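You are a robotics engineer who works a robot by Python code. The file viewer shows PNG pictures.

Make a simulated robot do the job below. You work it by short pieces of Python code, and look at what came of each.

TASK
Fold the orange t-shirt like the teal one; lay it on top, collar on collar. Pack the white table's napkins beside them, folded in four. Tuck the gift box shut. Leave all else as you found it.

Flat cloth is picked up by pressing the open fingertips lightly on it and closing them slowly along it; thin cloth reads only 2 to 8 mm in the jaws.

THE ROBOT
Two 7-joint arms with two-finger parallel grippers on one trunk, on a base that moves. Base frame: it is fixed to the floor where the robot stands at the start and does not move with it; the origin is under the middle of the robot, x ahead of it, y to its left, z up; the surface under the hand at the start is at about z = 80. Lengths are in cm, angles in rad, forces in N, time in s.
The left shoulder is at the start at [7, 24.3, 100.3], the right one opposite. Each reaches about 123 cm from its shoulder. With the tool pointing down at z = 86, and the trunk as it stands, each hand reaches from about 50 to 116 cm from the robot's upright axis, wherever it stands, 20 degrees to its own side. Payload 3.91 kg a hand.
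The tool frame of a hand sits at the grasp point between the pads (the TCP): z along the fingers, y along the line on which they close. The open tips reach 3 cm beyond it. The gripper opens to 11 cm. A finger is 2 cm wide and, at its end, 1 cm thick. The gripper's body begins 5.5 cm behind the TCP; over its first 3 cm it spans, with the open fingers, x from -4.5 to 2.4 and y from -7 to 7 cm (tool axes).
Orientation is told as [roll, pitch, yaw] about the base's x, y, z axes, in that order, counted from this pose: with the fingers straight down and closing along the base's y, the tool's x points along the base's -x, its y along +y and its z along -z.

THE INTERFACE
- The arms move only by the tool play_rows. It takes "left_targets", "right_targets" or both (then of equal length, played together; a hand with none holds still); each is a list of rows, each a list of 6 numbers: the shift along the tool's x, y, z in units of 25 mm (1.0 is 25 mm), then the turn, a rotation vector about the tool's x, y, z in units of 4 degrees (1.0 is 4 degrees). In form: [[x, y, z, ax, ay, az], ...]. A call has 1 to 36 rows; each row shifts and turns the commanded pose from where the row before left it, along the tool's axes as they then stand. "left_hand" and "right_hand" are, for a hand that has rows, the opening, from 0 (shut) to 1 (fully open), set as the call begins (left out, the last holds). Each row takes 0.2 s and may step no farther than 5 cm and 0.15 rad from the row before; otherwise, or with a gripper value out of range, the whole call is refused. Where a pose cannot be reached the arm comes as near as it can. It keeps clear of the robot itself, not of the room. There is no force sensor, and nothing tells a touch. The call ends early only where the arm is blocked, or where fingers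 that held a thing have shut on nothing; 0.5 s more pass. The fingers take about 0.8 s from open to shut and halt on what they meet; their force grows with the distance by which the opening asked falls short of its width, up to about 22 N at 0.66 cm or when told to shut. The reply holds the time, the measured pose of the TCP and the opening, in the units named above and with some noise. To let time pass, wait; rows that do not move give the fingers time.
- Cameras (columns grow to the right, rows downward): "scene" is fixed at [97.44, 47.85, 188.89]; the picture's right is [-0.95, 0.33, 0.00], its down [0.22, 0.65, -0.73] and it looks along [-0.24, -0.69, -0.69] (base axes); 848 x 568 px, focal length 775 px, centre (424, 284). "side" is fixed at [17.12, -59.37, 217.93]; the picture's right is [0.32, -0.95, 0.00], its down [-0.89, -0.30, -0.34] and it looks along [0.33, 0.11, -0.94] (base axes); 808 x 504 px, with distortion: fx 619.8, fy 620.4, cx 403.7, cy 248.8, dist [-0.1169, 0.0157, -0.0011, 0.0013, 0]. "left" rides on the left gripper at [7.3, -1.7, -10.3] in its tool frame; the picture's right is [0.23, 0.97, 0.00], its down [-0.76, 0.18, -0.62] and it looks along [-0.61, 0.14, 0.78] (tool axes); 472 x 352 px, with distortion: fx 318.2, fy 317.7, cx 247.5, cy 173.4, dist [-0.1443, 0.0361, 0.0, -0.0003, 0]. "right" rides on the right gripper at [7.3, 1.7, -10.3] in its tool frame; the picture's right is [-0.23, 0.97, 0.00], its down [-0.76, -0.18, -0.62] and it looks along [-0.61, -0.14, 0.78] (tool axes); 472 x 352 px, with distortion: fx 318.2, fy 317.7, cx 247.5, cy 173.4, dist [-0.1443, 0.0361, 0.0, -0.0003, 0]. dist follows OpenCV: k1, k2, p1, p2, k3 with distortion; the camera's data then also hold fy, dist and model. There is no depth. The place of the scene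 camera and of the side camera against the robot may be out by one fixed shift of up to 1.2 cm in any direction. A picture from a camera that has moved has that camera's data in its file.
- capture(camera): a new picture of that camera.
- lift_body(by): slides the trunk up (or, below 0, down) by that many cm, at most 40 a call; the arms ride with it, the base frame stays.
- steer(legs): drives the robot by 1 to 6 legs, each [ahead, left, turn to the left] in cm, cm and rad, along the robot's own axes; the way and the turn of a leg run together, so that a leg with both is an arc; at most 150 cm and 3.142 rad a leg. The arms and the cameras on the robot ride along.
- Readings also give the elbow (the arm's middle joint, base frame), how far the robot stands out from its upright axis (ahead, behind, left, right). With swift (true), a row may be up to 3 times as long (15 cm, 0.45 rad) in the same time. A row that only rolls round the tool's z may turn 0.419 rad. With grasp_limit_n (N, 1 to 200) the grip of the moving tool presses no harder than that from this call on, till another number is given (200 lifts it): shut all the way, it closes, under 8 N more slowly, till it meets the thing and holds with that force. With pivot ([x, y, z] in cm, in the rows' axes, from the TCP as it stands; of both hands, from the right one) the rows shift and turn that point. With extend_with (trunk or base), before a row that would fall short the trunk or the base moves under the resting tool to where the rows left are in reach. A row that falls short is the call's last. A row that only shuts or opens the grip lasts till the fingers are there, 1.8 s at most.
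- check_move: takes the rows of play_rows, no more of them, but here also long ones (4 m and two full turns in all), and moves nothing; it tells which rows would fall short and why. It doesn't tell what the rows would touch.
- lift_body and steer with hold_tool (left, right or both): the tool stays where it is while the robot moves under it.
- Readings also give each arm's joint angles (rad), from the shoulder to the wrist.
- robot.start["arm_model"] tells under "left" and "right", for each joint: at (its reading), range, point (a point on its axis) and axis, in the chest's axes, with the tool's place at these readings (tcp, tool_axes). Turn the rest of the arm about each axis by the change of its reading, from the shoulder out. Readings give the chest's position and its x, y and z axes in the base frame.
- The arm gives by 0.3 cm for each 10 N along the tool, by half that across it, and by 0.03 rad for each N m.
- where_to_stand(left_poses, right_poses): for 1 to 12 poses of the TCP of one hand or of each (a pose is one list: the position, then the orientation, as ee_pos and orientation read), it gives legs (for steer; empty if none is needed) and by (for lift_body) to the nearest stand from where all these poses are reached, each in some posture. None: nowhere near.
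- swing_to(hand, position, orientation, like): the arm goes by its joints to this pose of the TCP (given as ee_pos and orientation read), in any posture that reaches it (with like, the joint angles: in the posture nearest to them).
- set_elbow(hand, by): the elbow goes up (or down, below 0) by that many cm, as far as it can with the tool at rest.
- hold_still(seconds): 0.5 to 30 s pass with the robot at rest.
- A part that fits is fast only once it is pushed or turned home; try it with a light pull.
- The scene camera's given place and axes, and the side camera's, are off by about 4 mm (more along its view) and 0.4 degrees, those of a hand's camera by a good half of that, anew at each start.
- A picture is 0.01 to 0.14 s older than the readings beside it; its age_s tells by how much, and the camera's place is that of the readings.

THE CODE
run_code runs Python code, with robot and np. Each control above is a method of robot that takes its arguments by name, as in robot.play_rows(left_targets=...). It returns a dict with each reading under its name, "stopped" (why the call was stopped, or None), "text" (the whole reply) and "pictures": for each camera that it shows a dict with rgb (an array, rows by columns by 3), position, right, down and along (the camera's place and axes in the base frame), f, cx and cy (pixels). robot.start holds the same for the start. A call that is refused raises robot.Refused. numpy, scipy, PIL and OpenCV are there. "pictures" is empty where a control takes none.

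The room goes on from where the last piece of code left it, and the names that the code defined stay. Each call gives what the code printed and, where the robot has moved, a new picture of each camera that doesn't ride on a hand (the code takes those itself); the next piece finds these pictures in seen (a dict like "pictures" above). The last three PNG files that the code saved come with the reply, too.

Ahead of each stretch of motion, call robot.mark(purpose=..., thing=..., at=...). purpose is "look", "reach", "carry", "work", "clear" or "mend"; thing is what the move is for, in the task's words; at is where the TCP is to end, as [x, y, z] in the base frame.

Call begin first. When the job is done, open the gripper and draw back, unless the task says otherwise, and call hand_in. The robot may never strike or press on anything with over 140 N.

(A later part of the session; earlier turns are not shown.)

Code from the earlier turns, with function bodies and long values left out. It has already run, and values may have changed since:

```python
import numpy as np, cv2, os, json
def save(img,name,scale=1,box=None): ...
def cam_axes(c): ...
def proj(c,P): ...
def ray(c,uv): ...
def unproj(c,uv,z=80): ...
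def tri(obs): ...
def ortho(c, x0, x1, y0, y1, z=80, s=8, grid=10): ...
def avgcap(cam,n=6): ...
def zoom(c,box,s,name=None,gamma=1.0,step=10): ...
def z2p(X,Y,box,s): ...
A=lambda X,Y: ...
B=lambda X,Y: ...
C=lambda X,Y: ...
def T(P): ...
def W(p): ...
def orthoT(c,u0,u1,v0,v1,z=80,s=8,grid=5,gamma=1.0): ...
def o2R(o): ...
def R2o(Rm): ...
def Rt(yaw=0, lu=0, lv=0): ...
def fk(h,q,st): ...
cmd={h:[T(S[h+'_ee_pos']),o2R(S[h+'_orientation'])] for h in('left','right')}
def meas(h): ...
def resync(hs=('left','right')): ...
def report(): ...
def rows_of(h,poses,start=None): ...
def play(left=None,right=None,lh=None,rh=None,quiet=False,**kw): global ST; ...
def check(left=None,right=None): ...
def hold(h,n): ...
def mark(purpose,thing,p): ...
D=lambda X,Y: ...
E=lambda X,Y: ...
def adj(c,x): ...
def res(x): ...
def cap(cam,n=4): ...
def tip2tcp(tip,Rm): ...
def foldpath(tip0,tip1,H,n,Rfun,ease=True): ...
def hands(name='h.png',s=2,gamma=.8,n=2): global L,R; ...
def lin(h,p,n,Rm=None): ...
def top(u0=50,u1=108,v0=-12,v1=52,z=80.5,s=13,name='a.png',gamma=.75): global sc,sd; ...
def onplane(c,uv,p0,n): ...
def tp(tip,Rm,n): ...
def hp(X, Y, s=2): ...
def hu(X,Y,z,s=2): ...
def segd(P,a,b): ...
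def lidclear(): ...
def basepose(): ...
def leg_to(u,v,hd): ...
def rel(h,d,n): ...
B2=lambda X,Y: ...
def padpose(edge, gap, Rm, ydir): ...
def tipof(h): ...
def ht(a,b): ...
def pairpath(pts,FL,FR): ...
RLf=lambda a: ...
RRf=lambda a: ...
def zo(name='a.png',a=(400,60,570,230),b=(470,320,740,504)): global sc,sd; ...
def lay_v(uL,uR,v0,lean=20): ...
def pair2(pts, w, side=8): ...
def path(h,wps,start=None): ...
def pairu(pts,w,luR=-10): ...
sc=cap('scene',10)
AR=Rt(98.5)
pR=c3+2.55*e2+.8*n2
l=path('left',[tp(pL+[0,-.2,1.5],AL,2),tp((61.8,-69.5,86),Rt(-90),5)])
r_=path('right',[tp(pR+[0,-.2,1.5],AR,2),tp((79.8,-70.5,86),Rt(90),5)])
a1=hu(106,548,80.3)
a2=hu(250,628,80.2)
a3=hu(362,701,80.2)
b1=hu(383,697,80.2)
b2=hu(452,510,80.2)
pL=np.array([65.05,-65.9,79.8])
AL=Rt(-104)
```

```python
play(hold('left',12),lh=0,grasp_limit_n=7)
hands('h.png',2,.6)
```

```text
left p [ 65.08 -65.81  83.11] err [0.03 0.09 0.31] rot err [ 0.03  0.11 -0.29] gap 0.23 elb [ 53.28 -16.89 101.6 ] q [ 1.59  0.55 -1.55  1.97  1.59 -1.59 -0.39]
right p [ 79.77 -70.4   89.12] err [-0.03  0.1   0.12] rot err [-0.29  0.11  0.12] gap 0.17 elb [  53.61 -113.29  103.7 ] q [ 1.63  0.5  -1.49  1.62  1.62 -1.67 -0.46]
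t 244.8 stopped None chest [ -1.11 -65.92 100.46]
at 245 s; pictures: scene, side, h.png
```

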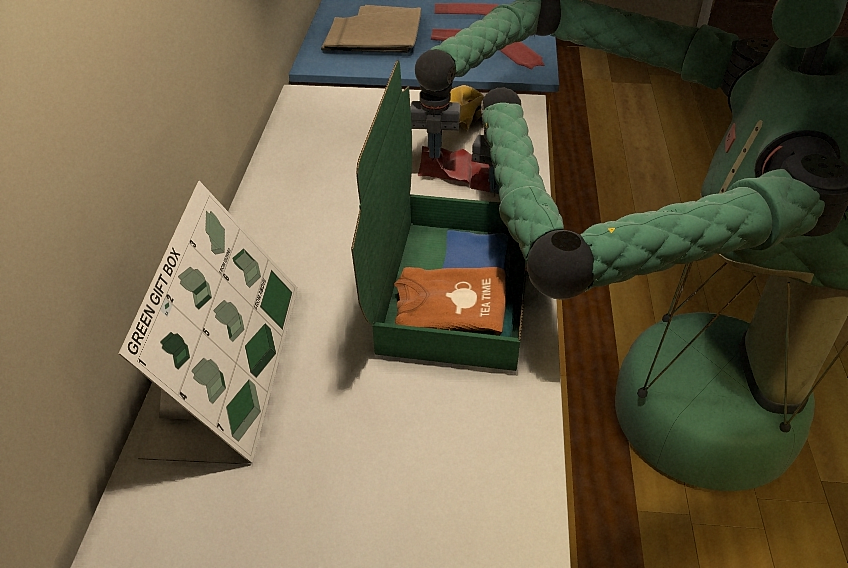

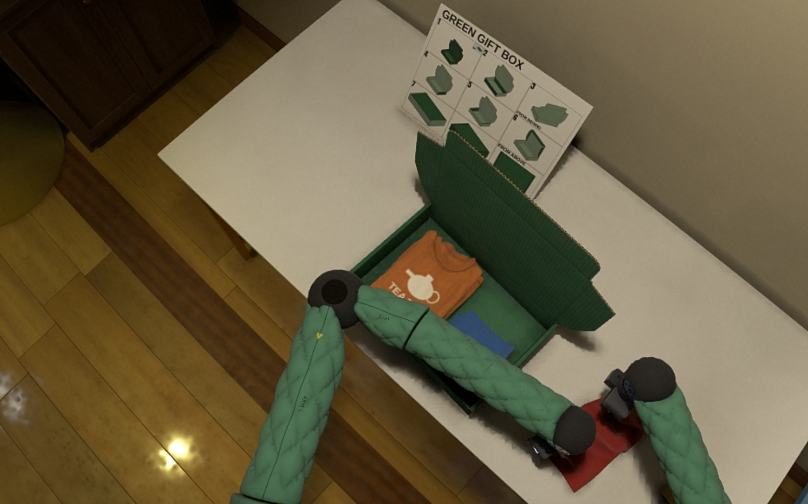

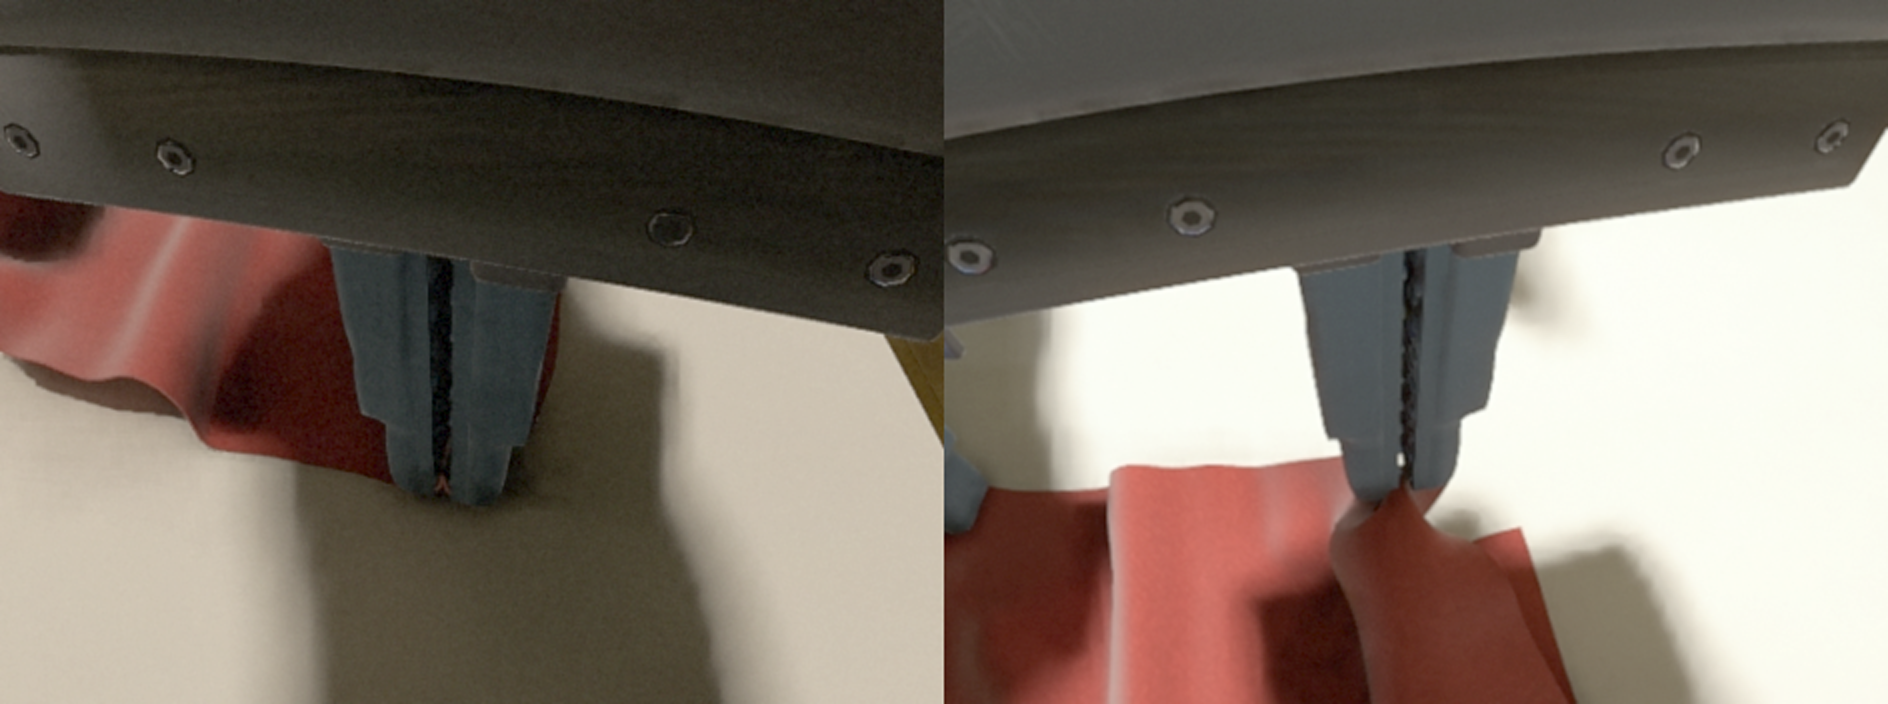

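```python
def pe(pts,w,lv=0):
    La=[];Ra=[]
    for c,yw,n in pts:
        hv=np.array([np.cos(np.radians(yw)),np.sin(np.radians(yw)),0])*w
        La.append(tp(np.array(c)-hv,Rt(-90+yw,0,lv),n)); Ra.append(tp(np.array(c)+hv,Rt(90+yw,0,lv),n))
    return La,Ra
La,Ra=pe([((70.6,-71,89),0,4),((70.4,-73,96),0,4)],9.3)
l=path('left',[tp(pL+[-.3,-.3,2],AL,2)]+La); r_=path('right',[(None,None,2)]+Ra)
print(check(l,r_))
mark('mend','red napkin',(70.4,-73,99))
play(l,r_,lh=0,rh=0,grasp_limit_n=20)
hands('h.png',2,.6)
zo('a.png',(400,50,570,220),(490,330,740,504))
```

```text
every row is in reach
left p [ 61.01 -72.91  98.95] err [-0.09  0.09 -0.05] rot err [ 0.23  0.29 -0.3 ] gap 0.23 elb [ 55.08 -23.64 111.2 ] q [ 1.77  0.42 -1.44  1.93  1.81 -1.71 -0.03]
right p [ 79.67 -73.01  99.15] err [-0.03 -0.01  0.15] rot err [-0.17  0.11  0.12] gap 0.17 elb [  52.54 -114.31  108.3 ] q [ 1.72  0.52 -1.43  1.59  1.7  -1.78 -0.48]
t 248.0 stopped None chest [ -1.06 -66.   100.44]
at 248 s; pictures: scene, side, h.png, a.png
```

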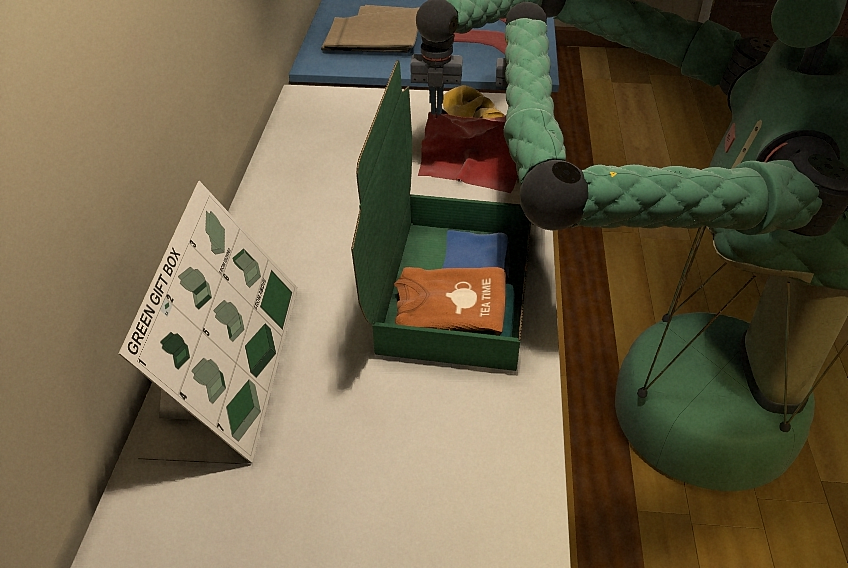

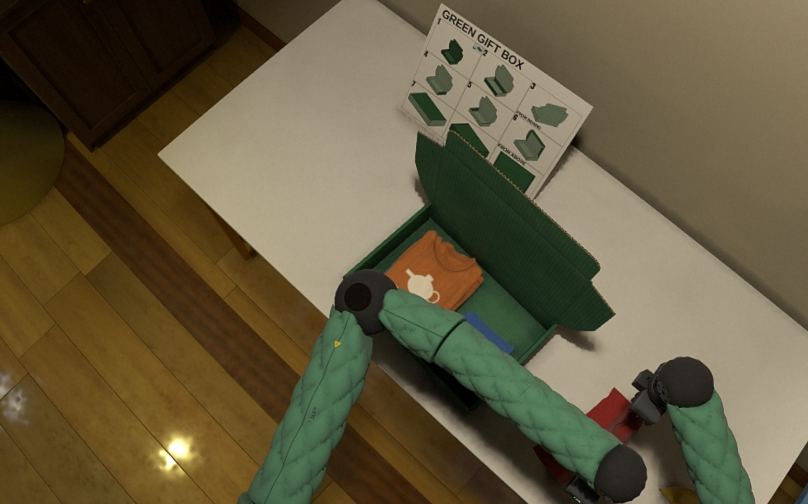

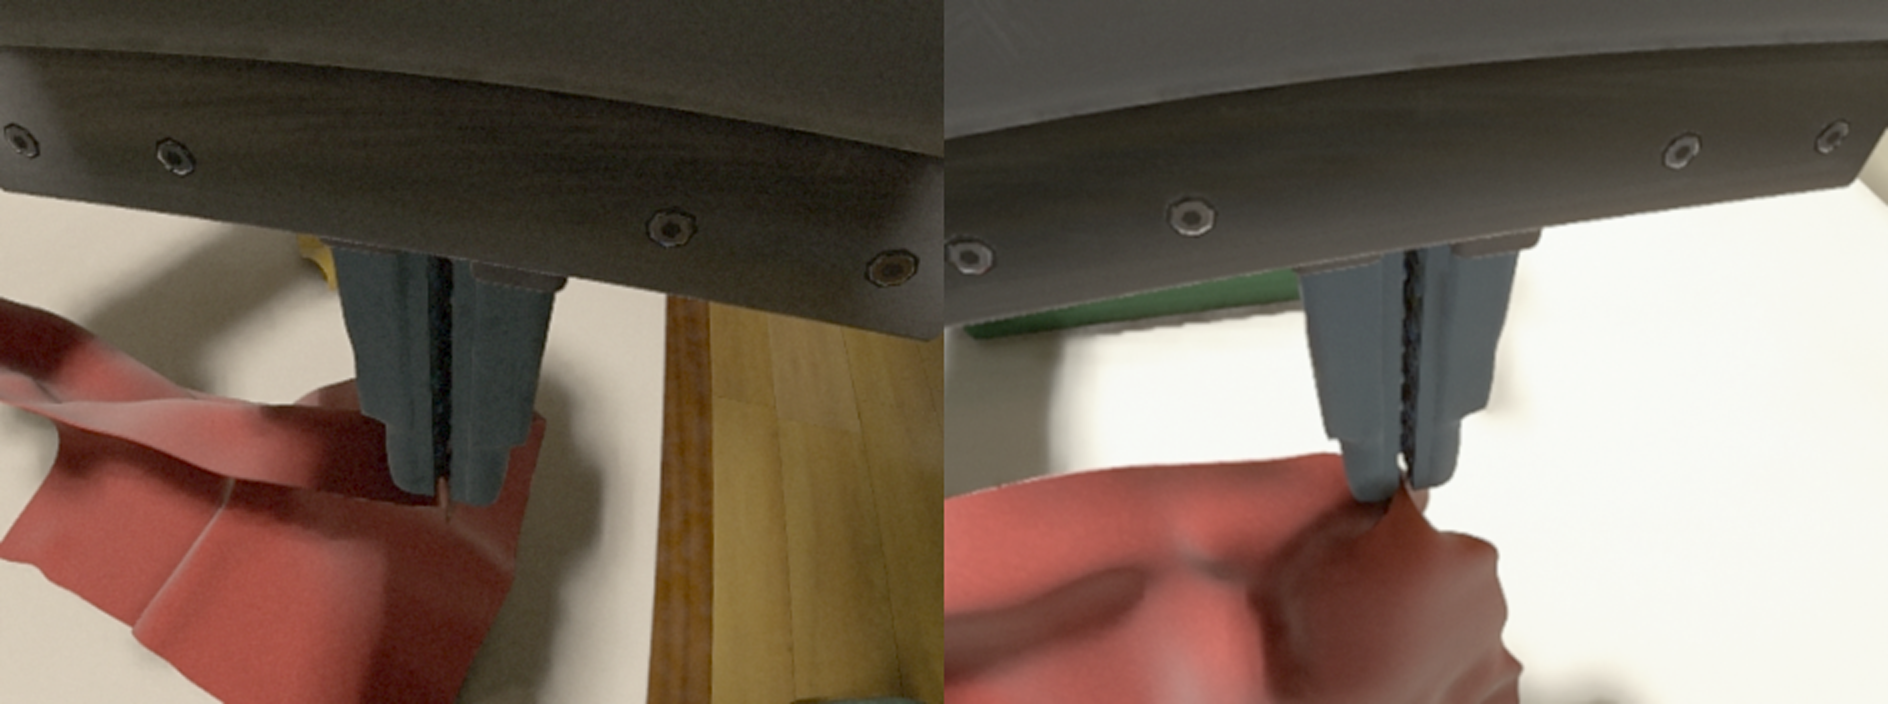

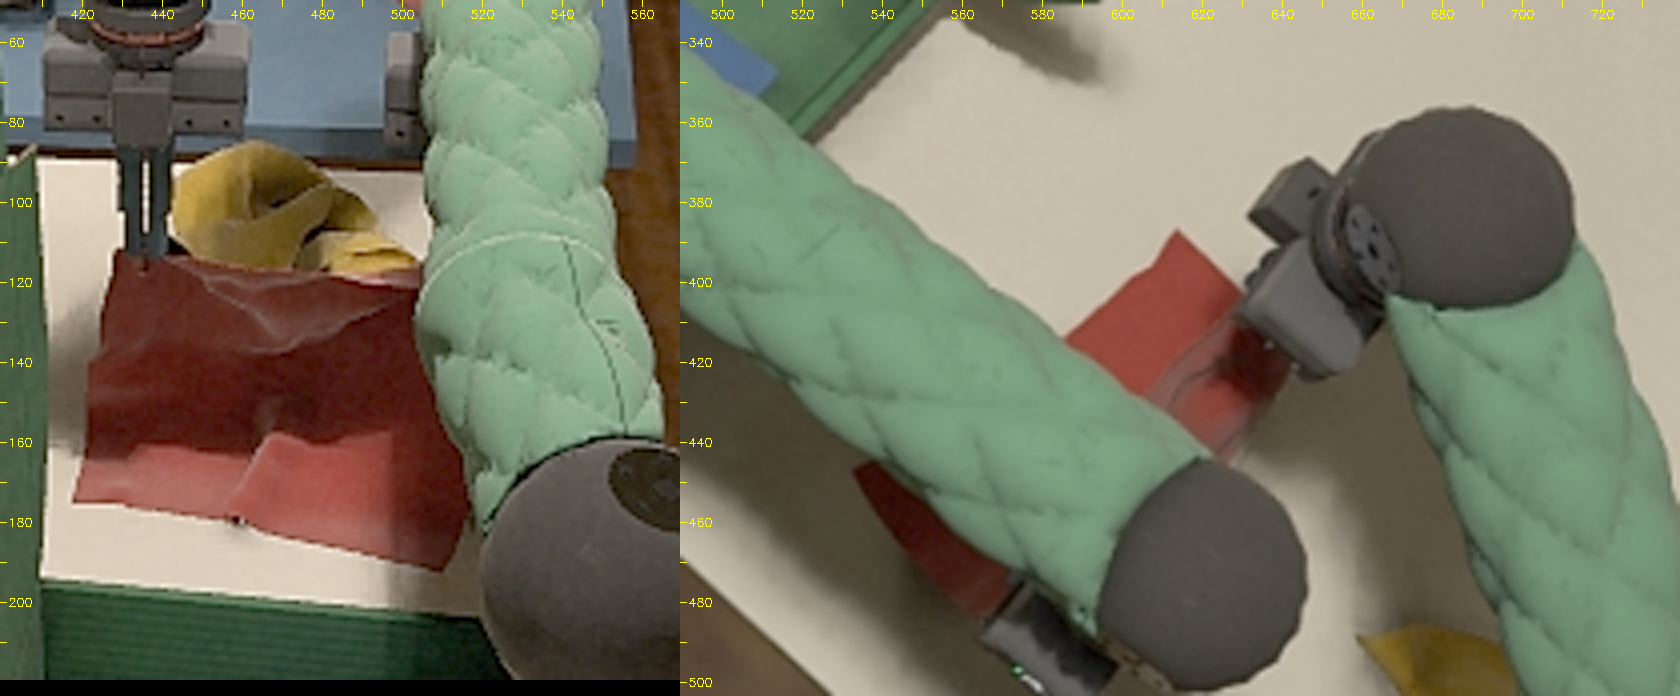

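```python
La,Ra=pe([((70,-71.5,103),0,3),((69.8,-69,108.5),0,4)],9.6)
l=path('left',La); r_=path('right',Ra)
print(check(l,r_))
mark('mend','red napkin',(69.8,-69,111.5))
play(l,r_)
lidclear()
hands('h.png',2,.6)
zo('a.png',(400,30,570,220),(490,330,740,504))
```

```text
every row is in reach
left p [ 60.19 -68.82 111.5 ] err [-0.01  0.18  0.  ] rot err [ 0.12  0.29 -0.3 ] gap 0.23 elb [ 51.4  -20.79 119.3 ] q [ 1.94  0.47 -1.4   1.87  1.99 -1.78 -0.09]
right p [ 79.36 -68.88 111.6 ] err [-0.04  0.12  0.1 ] rot err [-0.29  0.11  0.12] gap 0.17 elb [  51.81 -109.49  118.8 ] q [ 1.94  0.42 -1.52  1.46  1.88 -1.8  -0.5 ]
t 250.2 stopped None chest [ -1.09 -65.95 100.41]
left wrist [ 60.28 -68.86 130.5 ] forearm axis to lid 29.3
right wrist [ 79.39 -68.78 130.6 ] forearm axis to lid 22.0
at 252 s; pictures: scene, side, h.png, a.png
```

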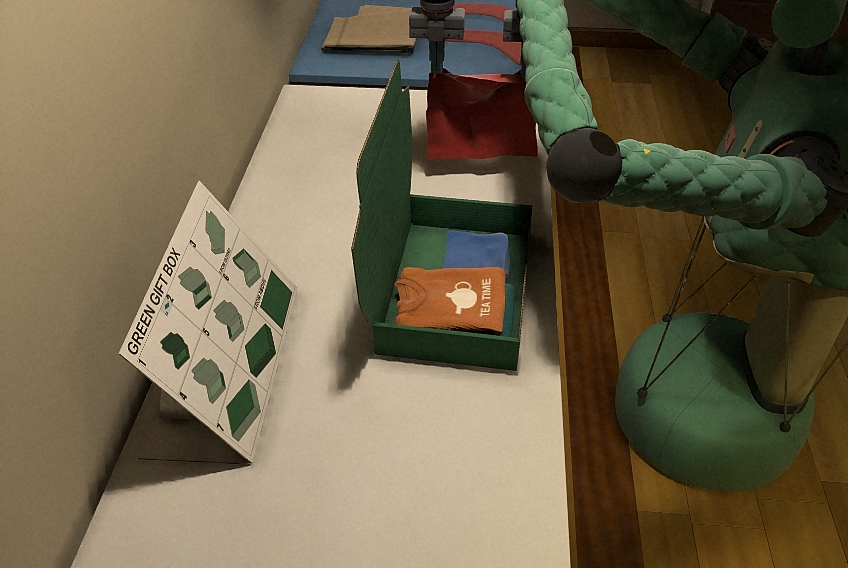

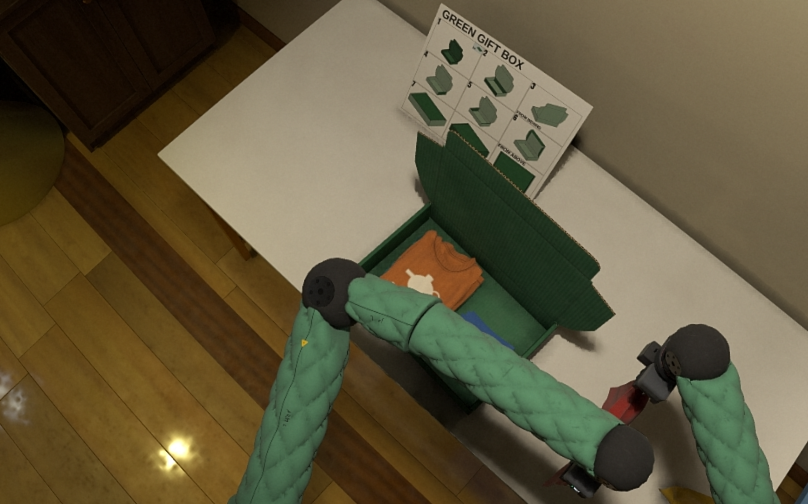

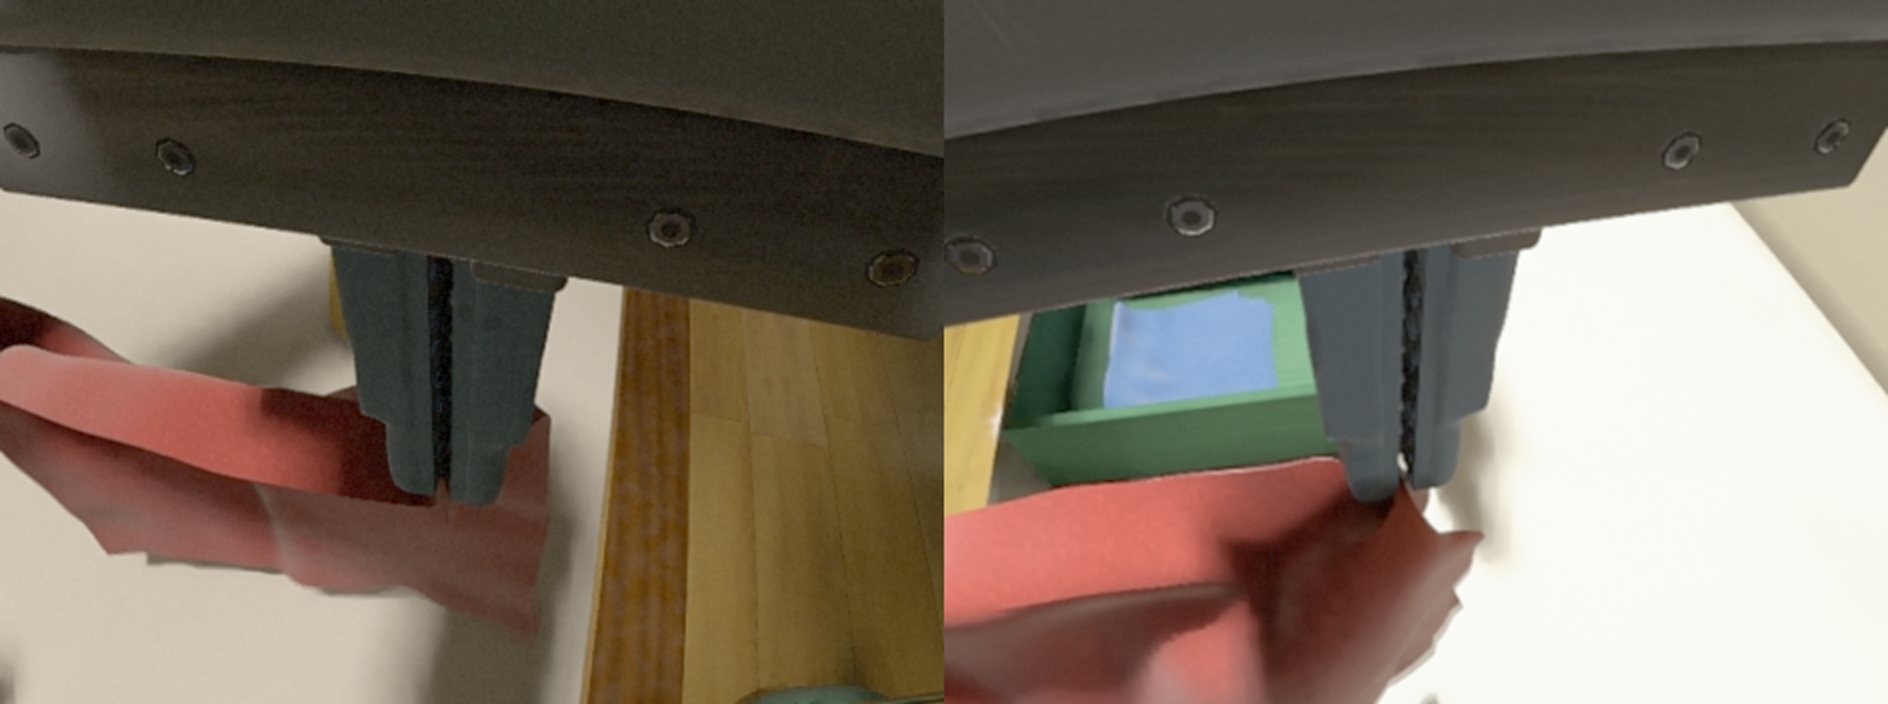

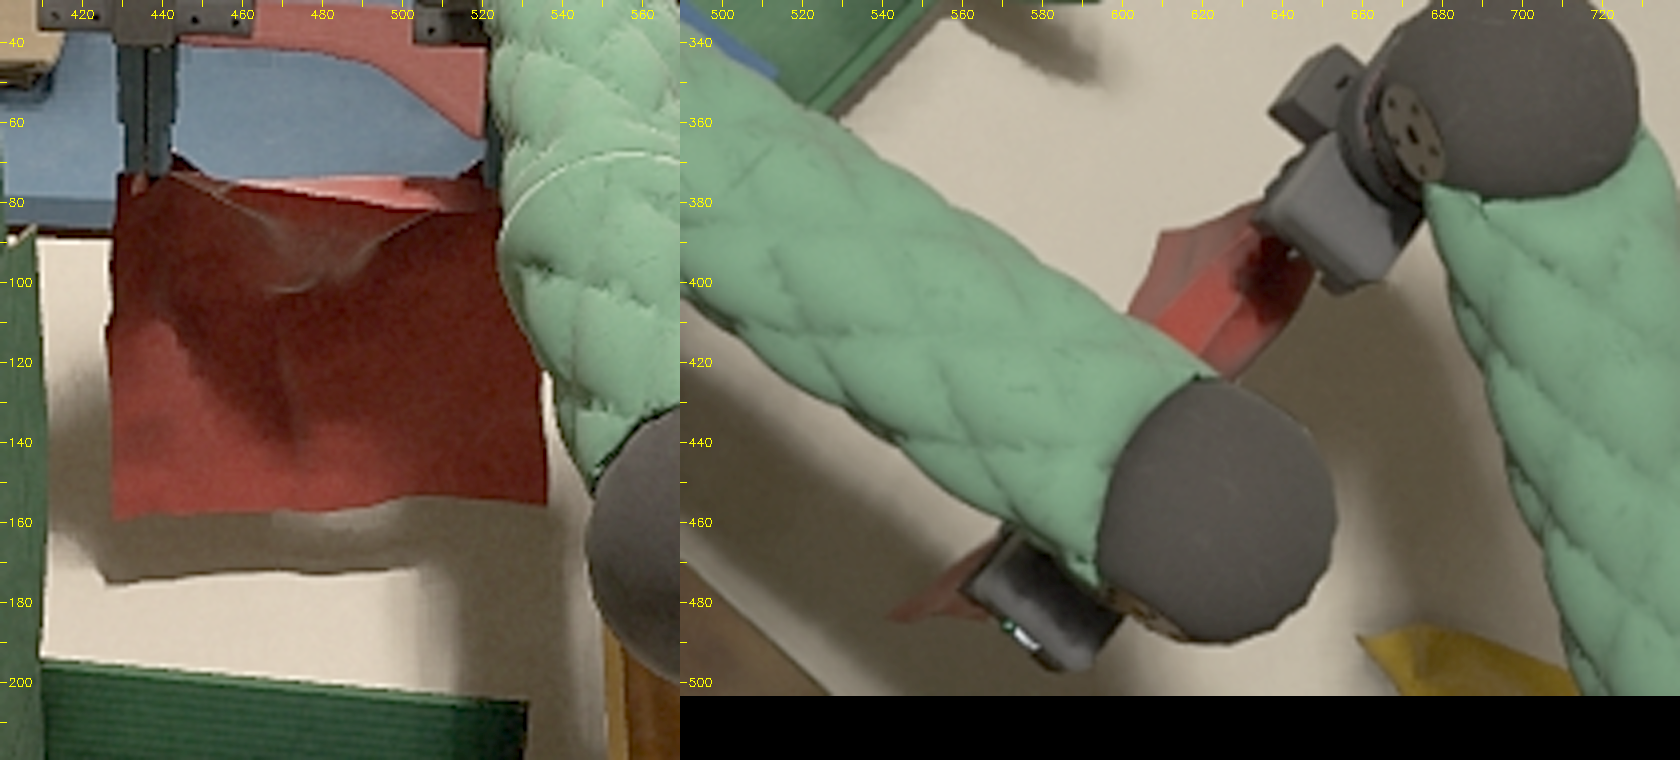

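```python
print(T(tri([hp(107,553),(sc,(428,159))])[0]),T(tri([hp(538,638),(sc,(536,156))])[0]))
La,Ra=pe([((69.8,-69.3,106),0,2),((69.8,-73.5,102.3),0,3),((69.8,-79.5,96.8),0,4),((69.8,-83,92.8),0,3),((69.8,-80.5,90),0,3),((69.8,-76,86.5),0,3),((69.8,-72.8,84),0,3)],9.6)
l=path('left',La); r_=path('right',Ra)
print(check(l,r_))
mark('work','red napkin',(69.8,-72.8,87))
play(l,r_)
hands('h.png',2,.6)
top(52,92,-92,-58,80.3,22)
```

```text
[ 81.5  -69.79  85.65] [ 56.   -70.86  87.05]
every row is in reach
left p [ 60.08 -72.66  86.98] err [-0.12  0.14 -0.02] rot err [ 0.23  0.29 -0.3 ] gap 0.23 elb [ 55.3  -22.67 108.  ] q [ 1.72  0.44 -1.61  2.    1.7  -1.54 -0.01]
right p [ 79.36 -72.84  87.13] err [-0.04 -0.04  0.13] rot err [-0.17  0.11  0.12] gap 0.17 elb [  52.26 -115.42  106.8 ] q [ 1.71  0.54 -1.63  1.66  1.68 -1.57 -0.47]
t 257.0 stopped None chest [ -1.06 -66.01 100.47]
at 257 s; pictures: scene, side, h.png, a.png
```

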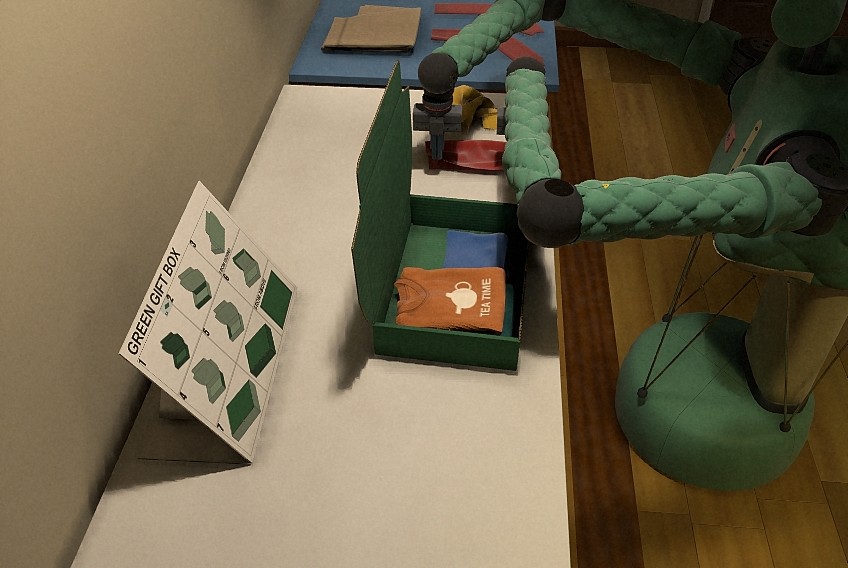

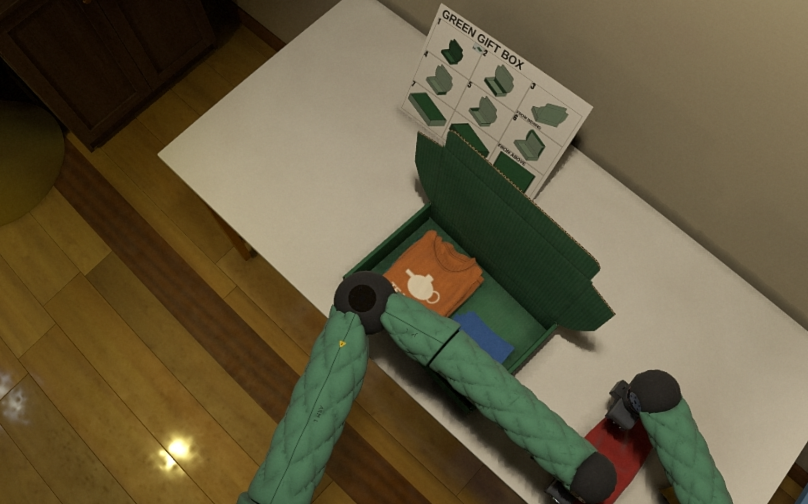

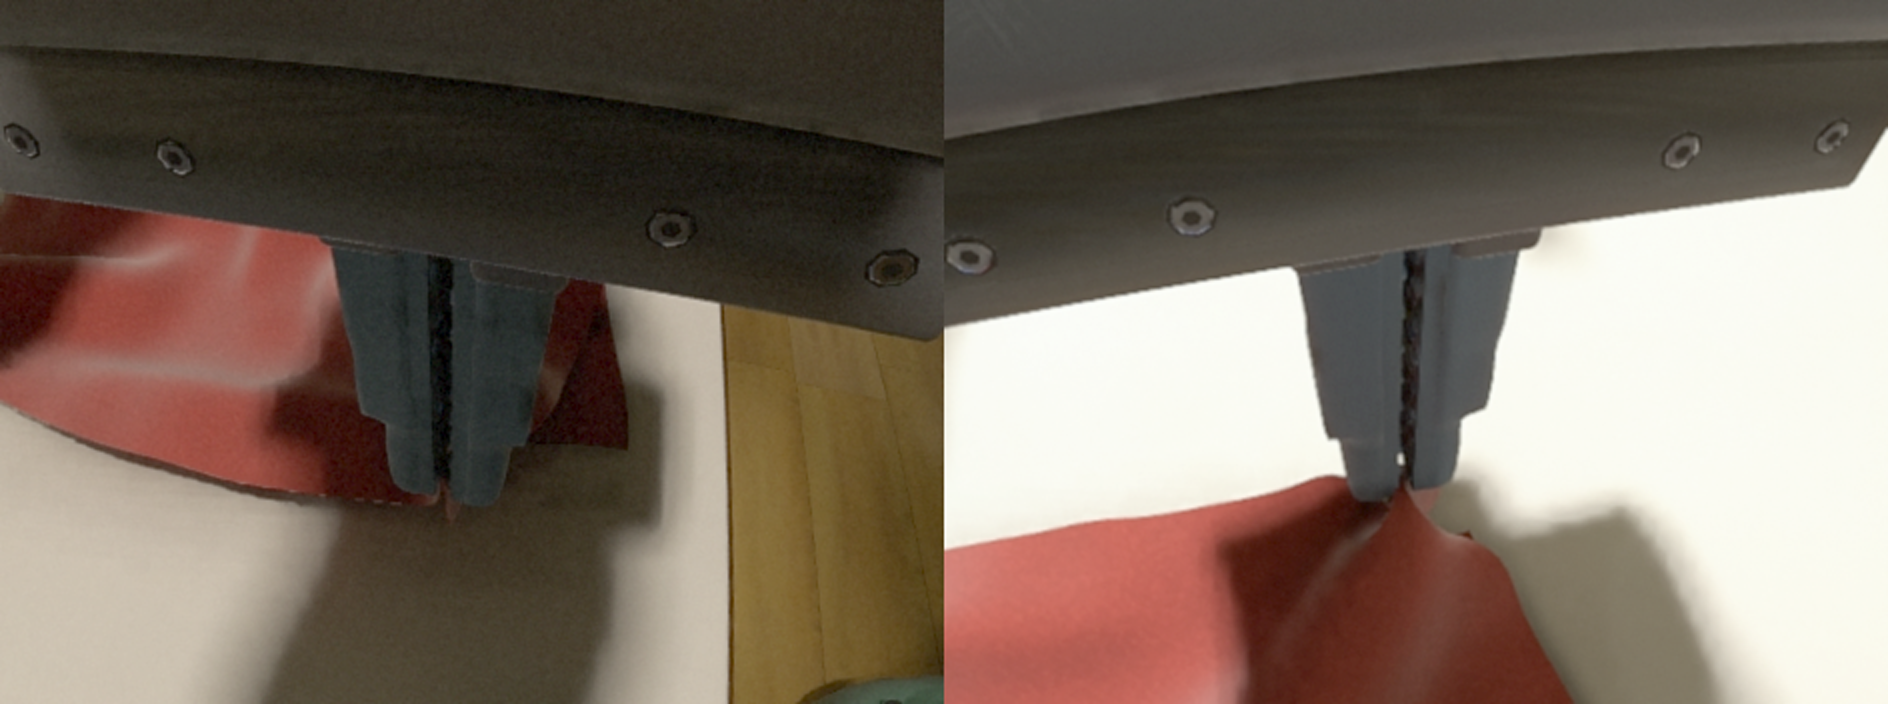

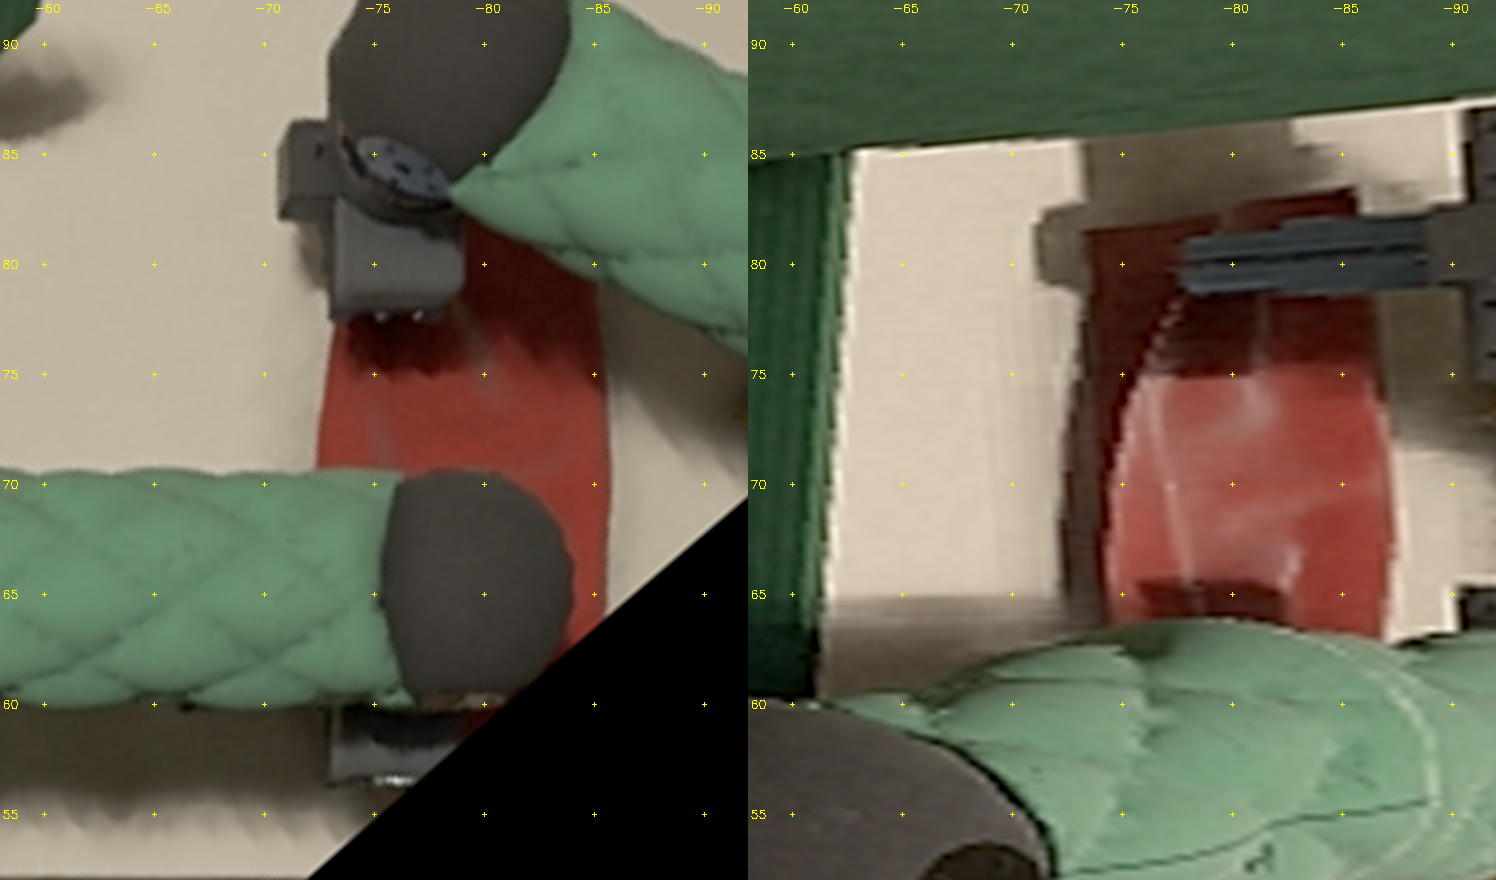

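```python
print(hu(627,447,80.1),hu(530,444,80.1),hu(605,290,80.1),hu(1470,532,80.1))
sc=cap('scene',8)
zoom(sc,(415,125,525,185),10,'a.png',.45)
L=cap('left',8)
im=L['rgb'][::-1,::-1][130:290,150:350].astype(float)
save(cv2.resize((255*np.clip(im/110,0,1)**.6).astype(np.uint8),None,fx=5,fy=5,interpolation=cv2.INTER_CUBIC),'b.png')
```

```text
[ 55.18 -76.31  80.1 ] [ 58.19 -75.76  80.1 ] [ 56.35 -83.05  80.1 ] [ 81.57 -73.64  80.1 ]
at 257 s; pictures: a.png, b.png
```

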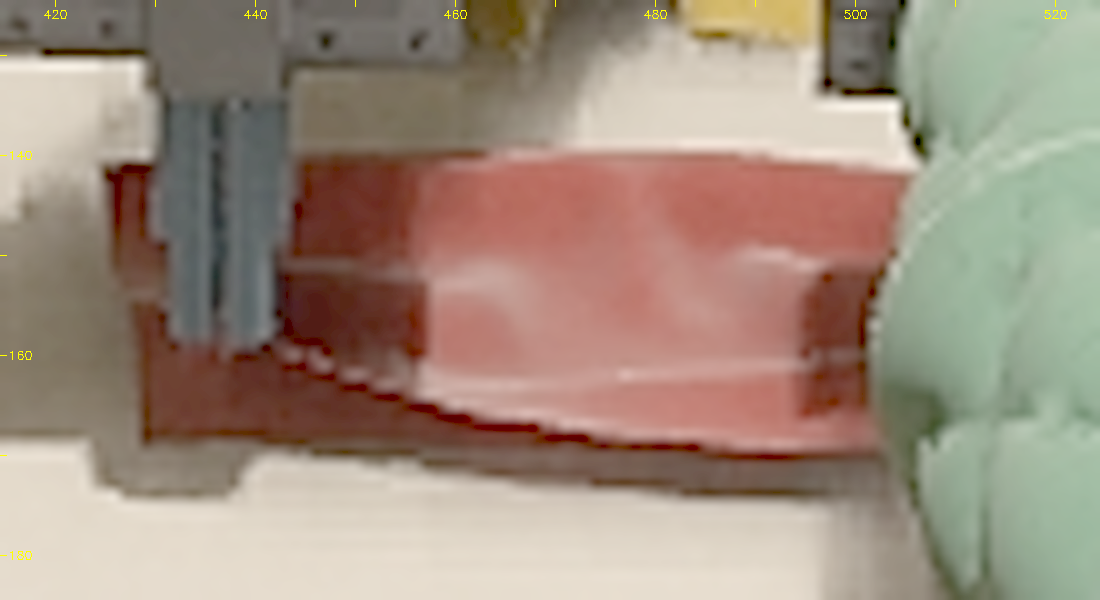

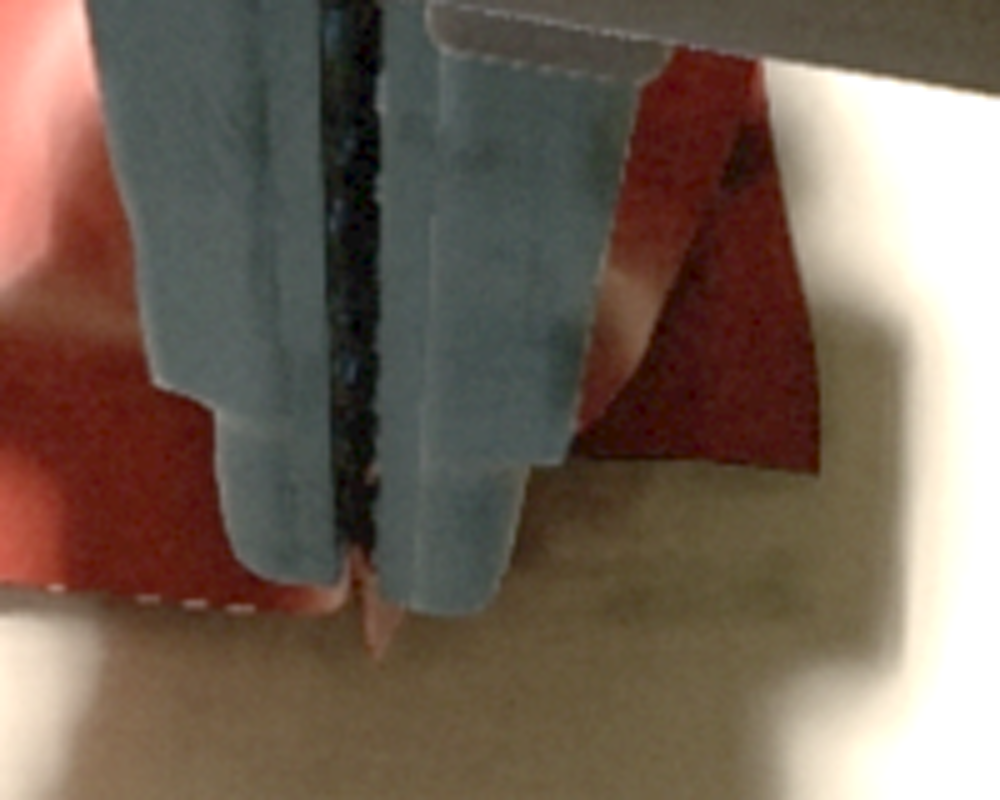

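```python
La,Ra=pe([((68.9,-76.5,88),3,4)],10.0); L2,R2=pe([((68.2,-79,87),6,3),((68.0,-76.8,83.3),6.1,4),((68.0,-75.85,81.2),6.1,3)],10.45)
l=path('left',La+L2); r_=path('right',Ra+R2)
print(check(l,r_))
mark('work','red napkin',(68,-75.85,84.2))
play(l,r_)
hands('h.png',2,.5)
sc=cap('scene',8)
zoom(sc,(415,125,525,185),10,'a.png',.45)
```

```text
every row is in reach
left p [ 57.6  -76.83  84.23] err [-0.01  0.14  0.03] rot err [ 0.23  0.02 -0.1 ] gap 0.23 elb [ 56.82 -26.81 106.9 ] q [ 1.7   0.36 -1.63  2.    1.66 -1.51  0.18]
right p [ 78.28 -74.81  84.33] err [-0.11 -0.07  0.13] rot err [-0.25  0.15  0.09] gap 0.17 elb [  51.28 -117.39  105.3 ] q [ 1.68  0.58 -1.65  1.7   1.65 -1.55 -0.58]
t 260.3 stopped None chest [ -1.07 -66.04 100.43]
at 260 s; pictures: scene, side, h.png, a.png
```

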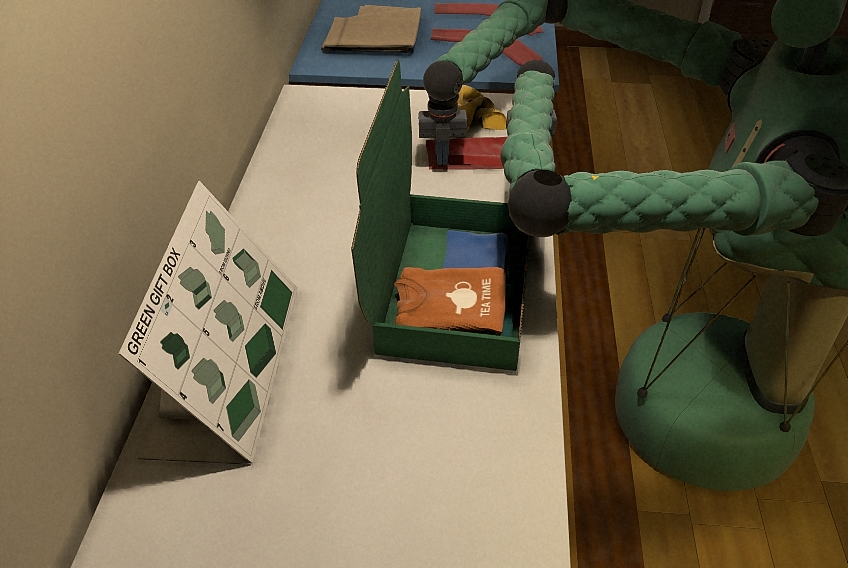

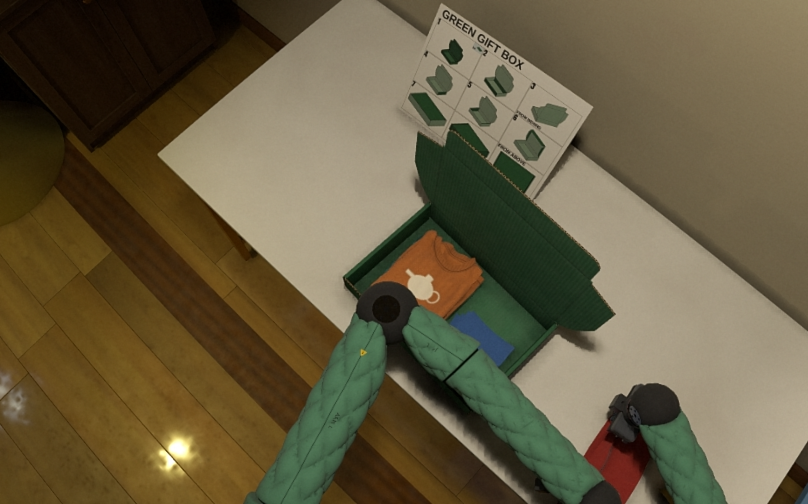

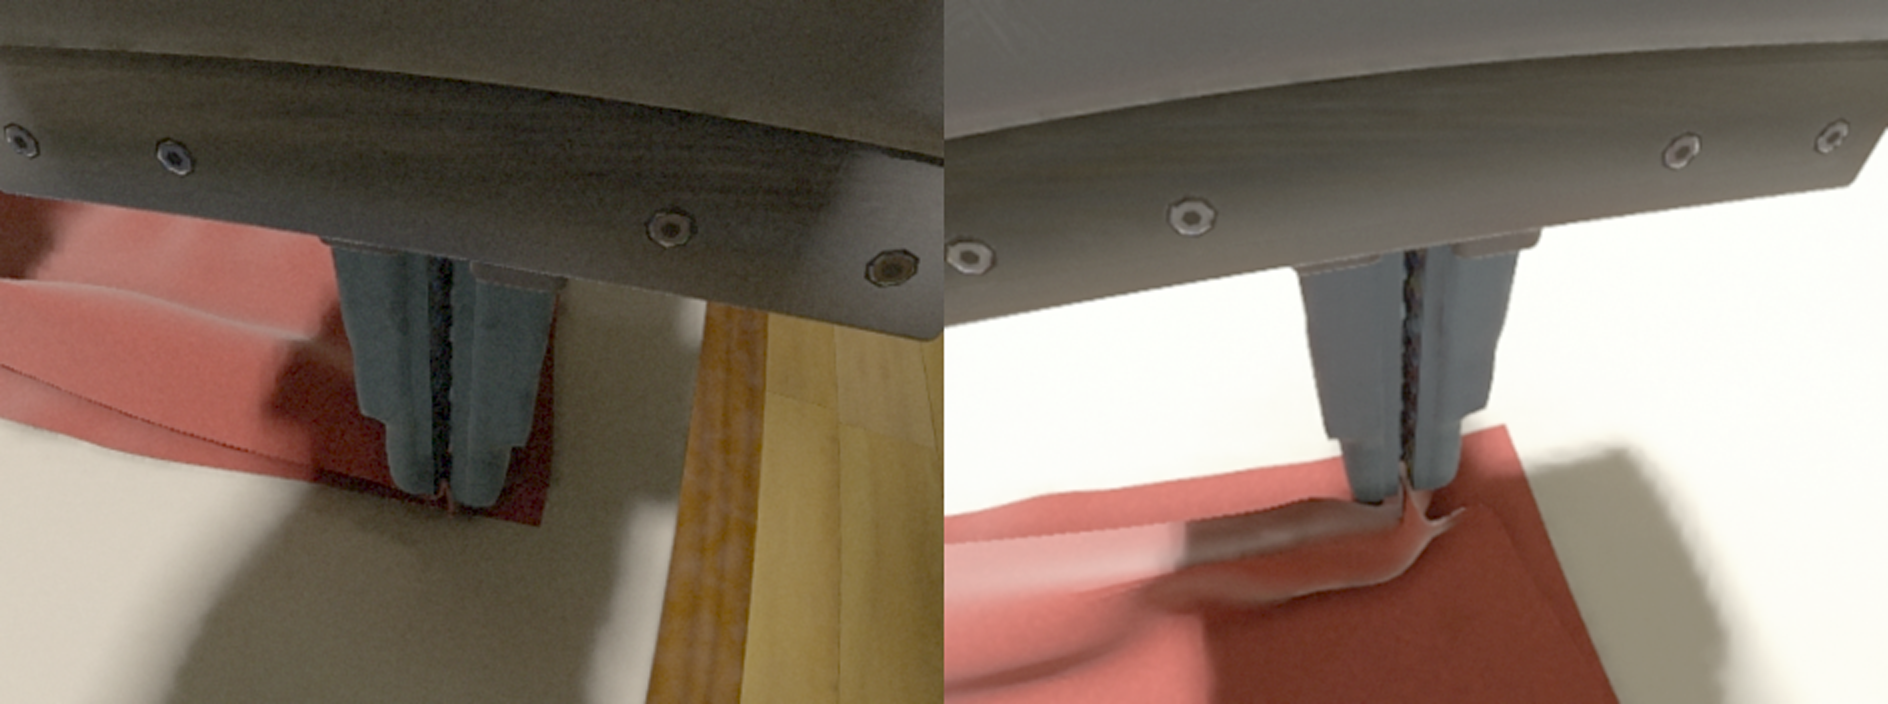

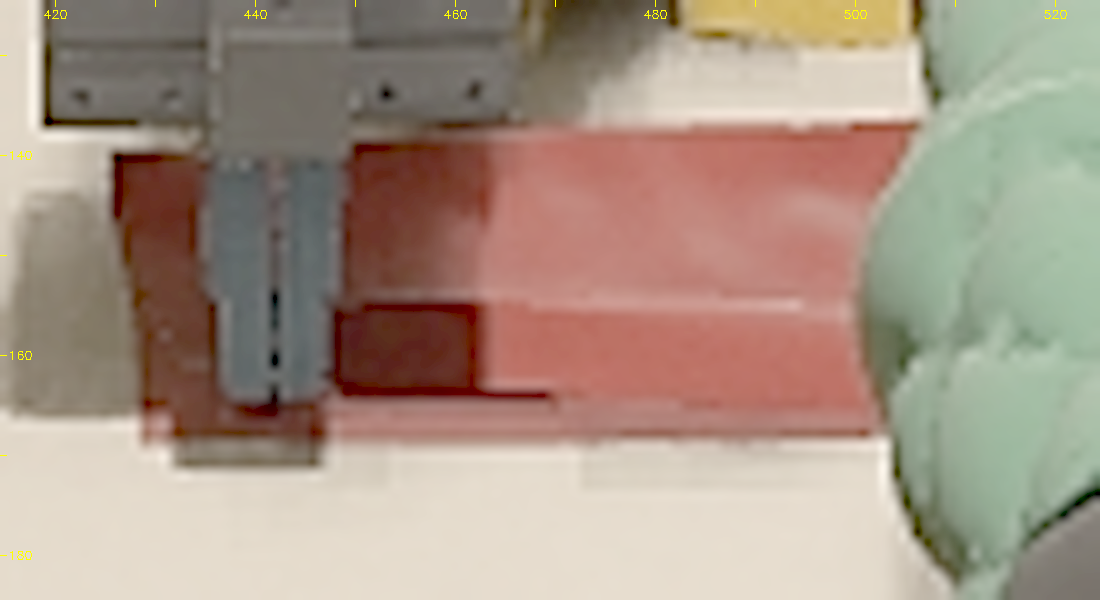

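```python
tl=tipof('left'); tr=tipof('right'); RLc=cmd['left'][1]; RRc=cmd['right'][1]
mark('work','red napkin',(68,-75,84))
play(path('left',[tp(tl+[-.2,.6,-.3],RLc,2)]),path('right',[tp(tr+[.3,1.2,-.3],RRc,2)]),quiet=True)
tl=tipof('left'); tr=tipof('right')
mark('clear','red napkin',(68,-78,93))
l=path('left',[tp(tl,RLc,2),tp(tl+[-.5,.3,2.5],RLc,2),tp((61,-75,90),Rt(-84,0,6),4)]); r_=path('right',[tp(tr,RRc,2),tp(tr+[.5,.3,2.5],RRc,2),tp((75,-82,90),Rt(96,0,-6),4)])
print(check(l,r_))
play(l,r_,lh=2.4,rh=2.4,grasp_limit_n=200)
hands('h.png',2,.6)
top(52,92,-97,-63,80.3,22)
```

```text
every row is in reach
left p [ 60.91 -74.53  92.96] err [-0.09  0.16 -0.02] rot err [-0.08  0.28 -0.07] gap 2.41 elb [ 54.95 -22.61 109.5 ] q [ 1.75  0.44 -1.53  1.97  1.76 -1.51  0.08]
right p [ 75.01 -82.28  93.18] err [0.01 0.03 0.2 ] rot err [-0.16 -0.19  0.03] gap 2.38 elb [  45.56 -124.97  107.7 ] q [ 1.75  0.76 -1.56  1.8   1.76 -1.57 -0.63]
t 264.1 stopped None chest [ -1.12 -66.09 100.27]
at 264 s; pictures: scene, side, h.png, a.png
```

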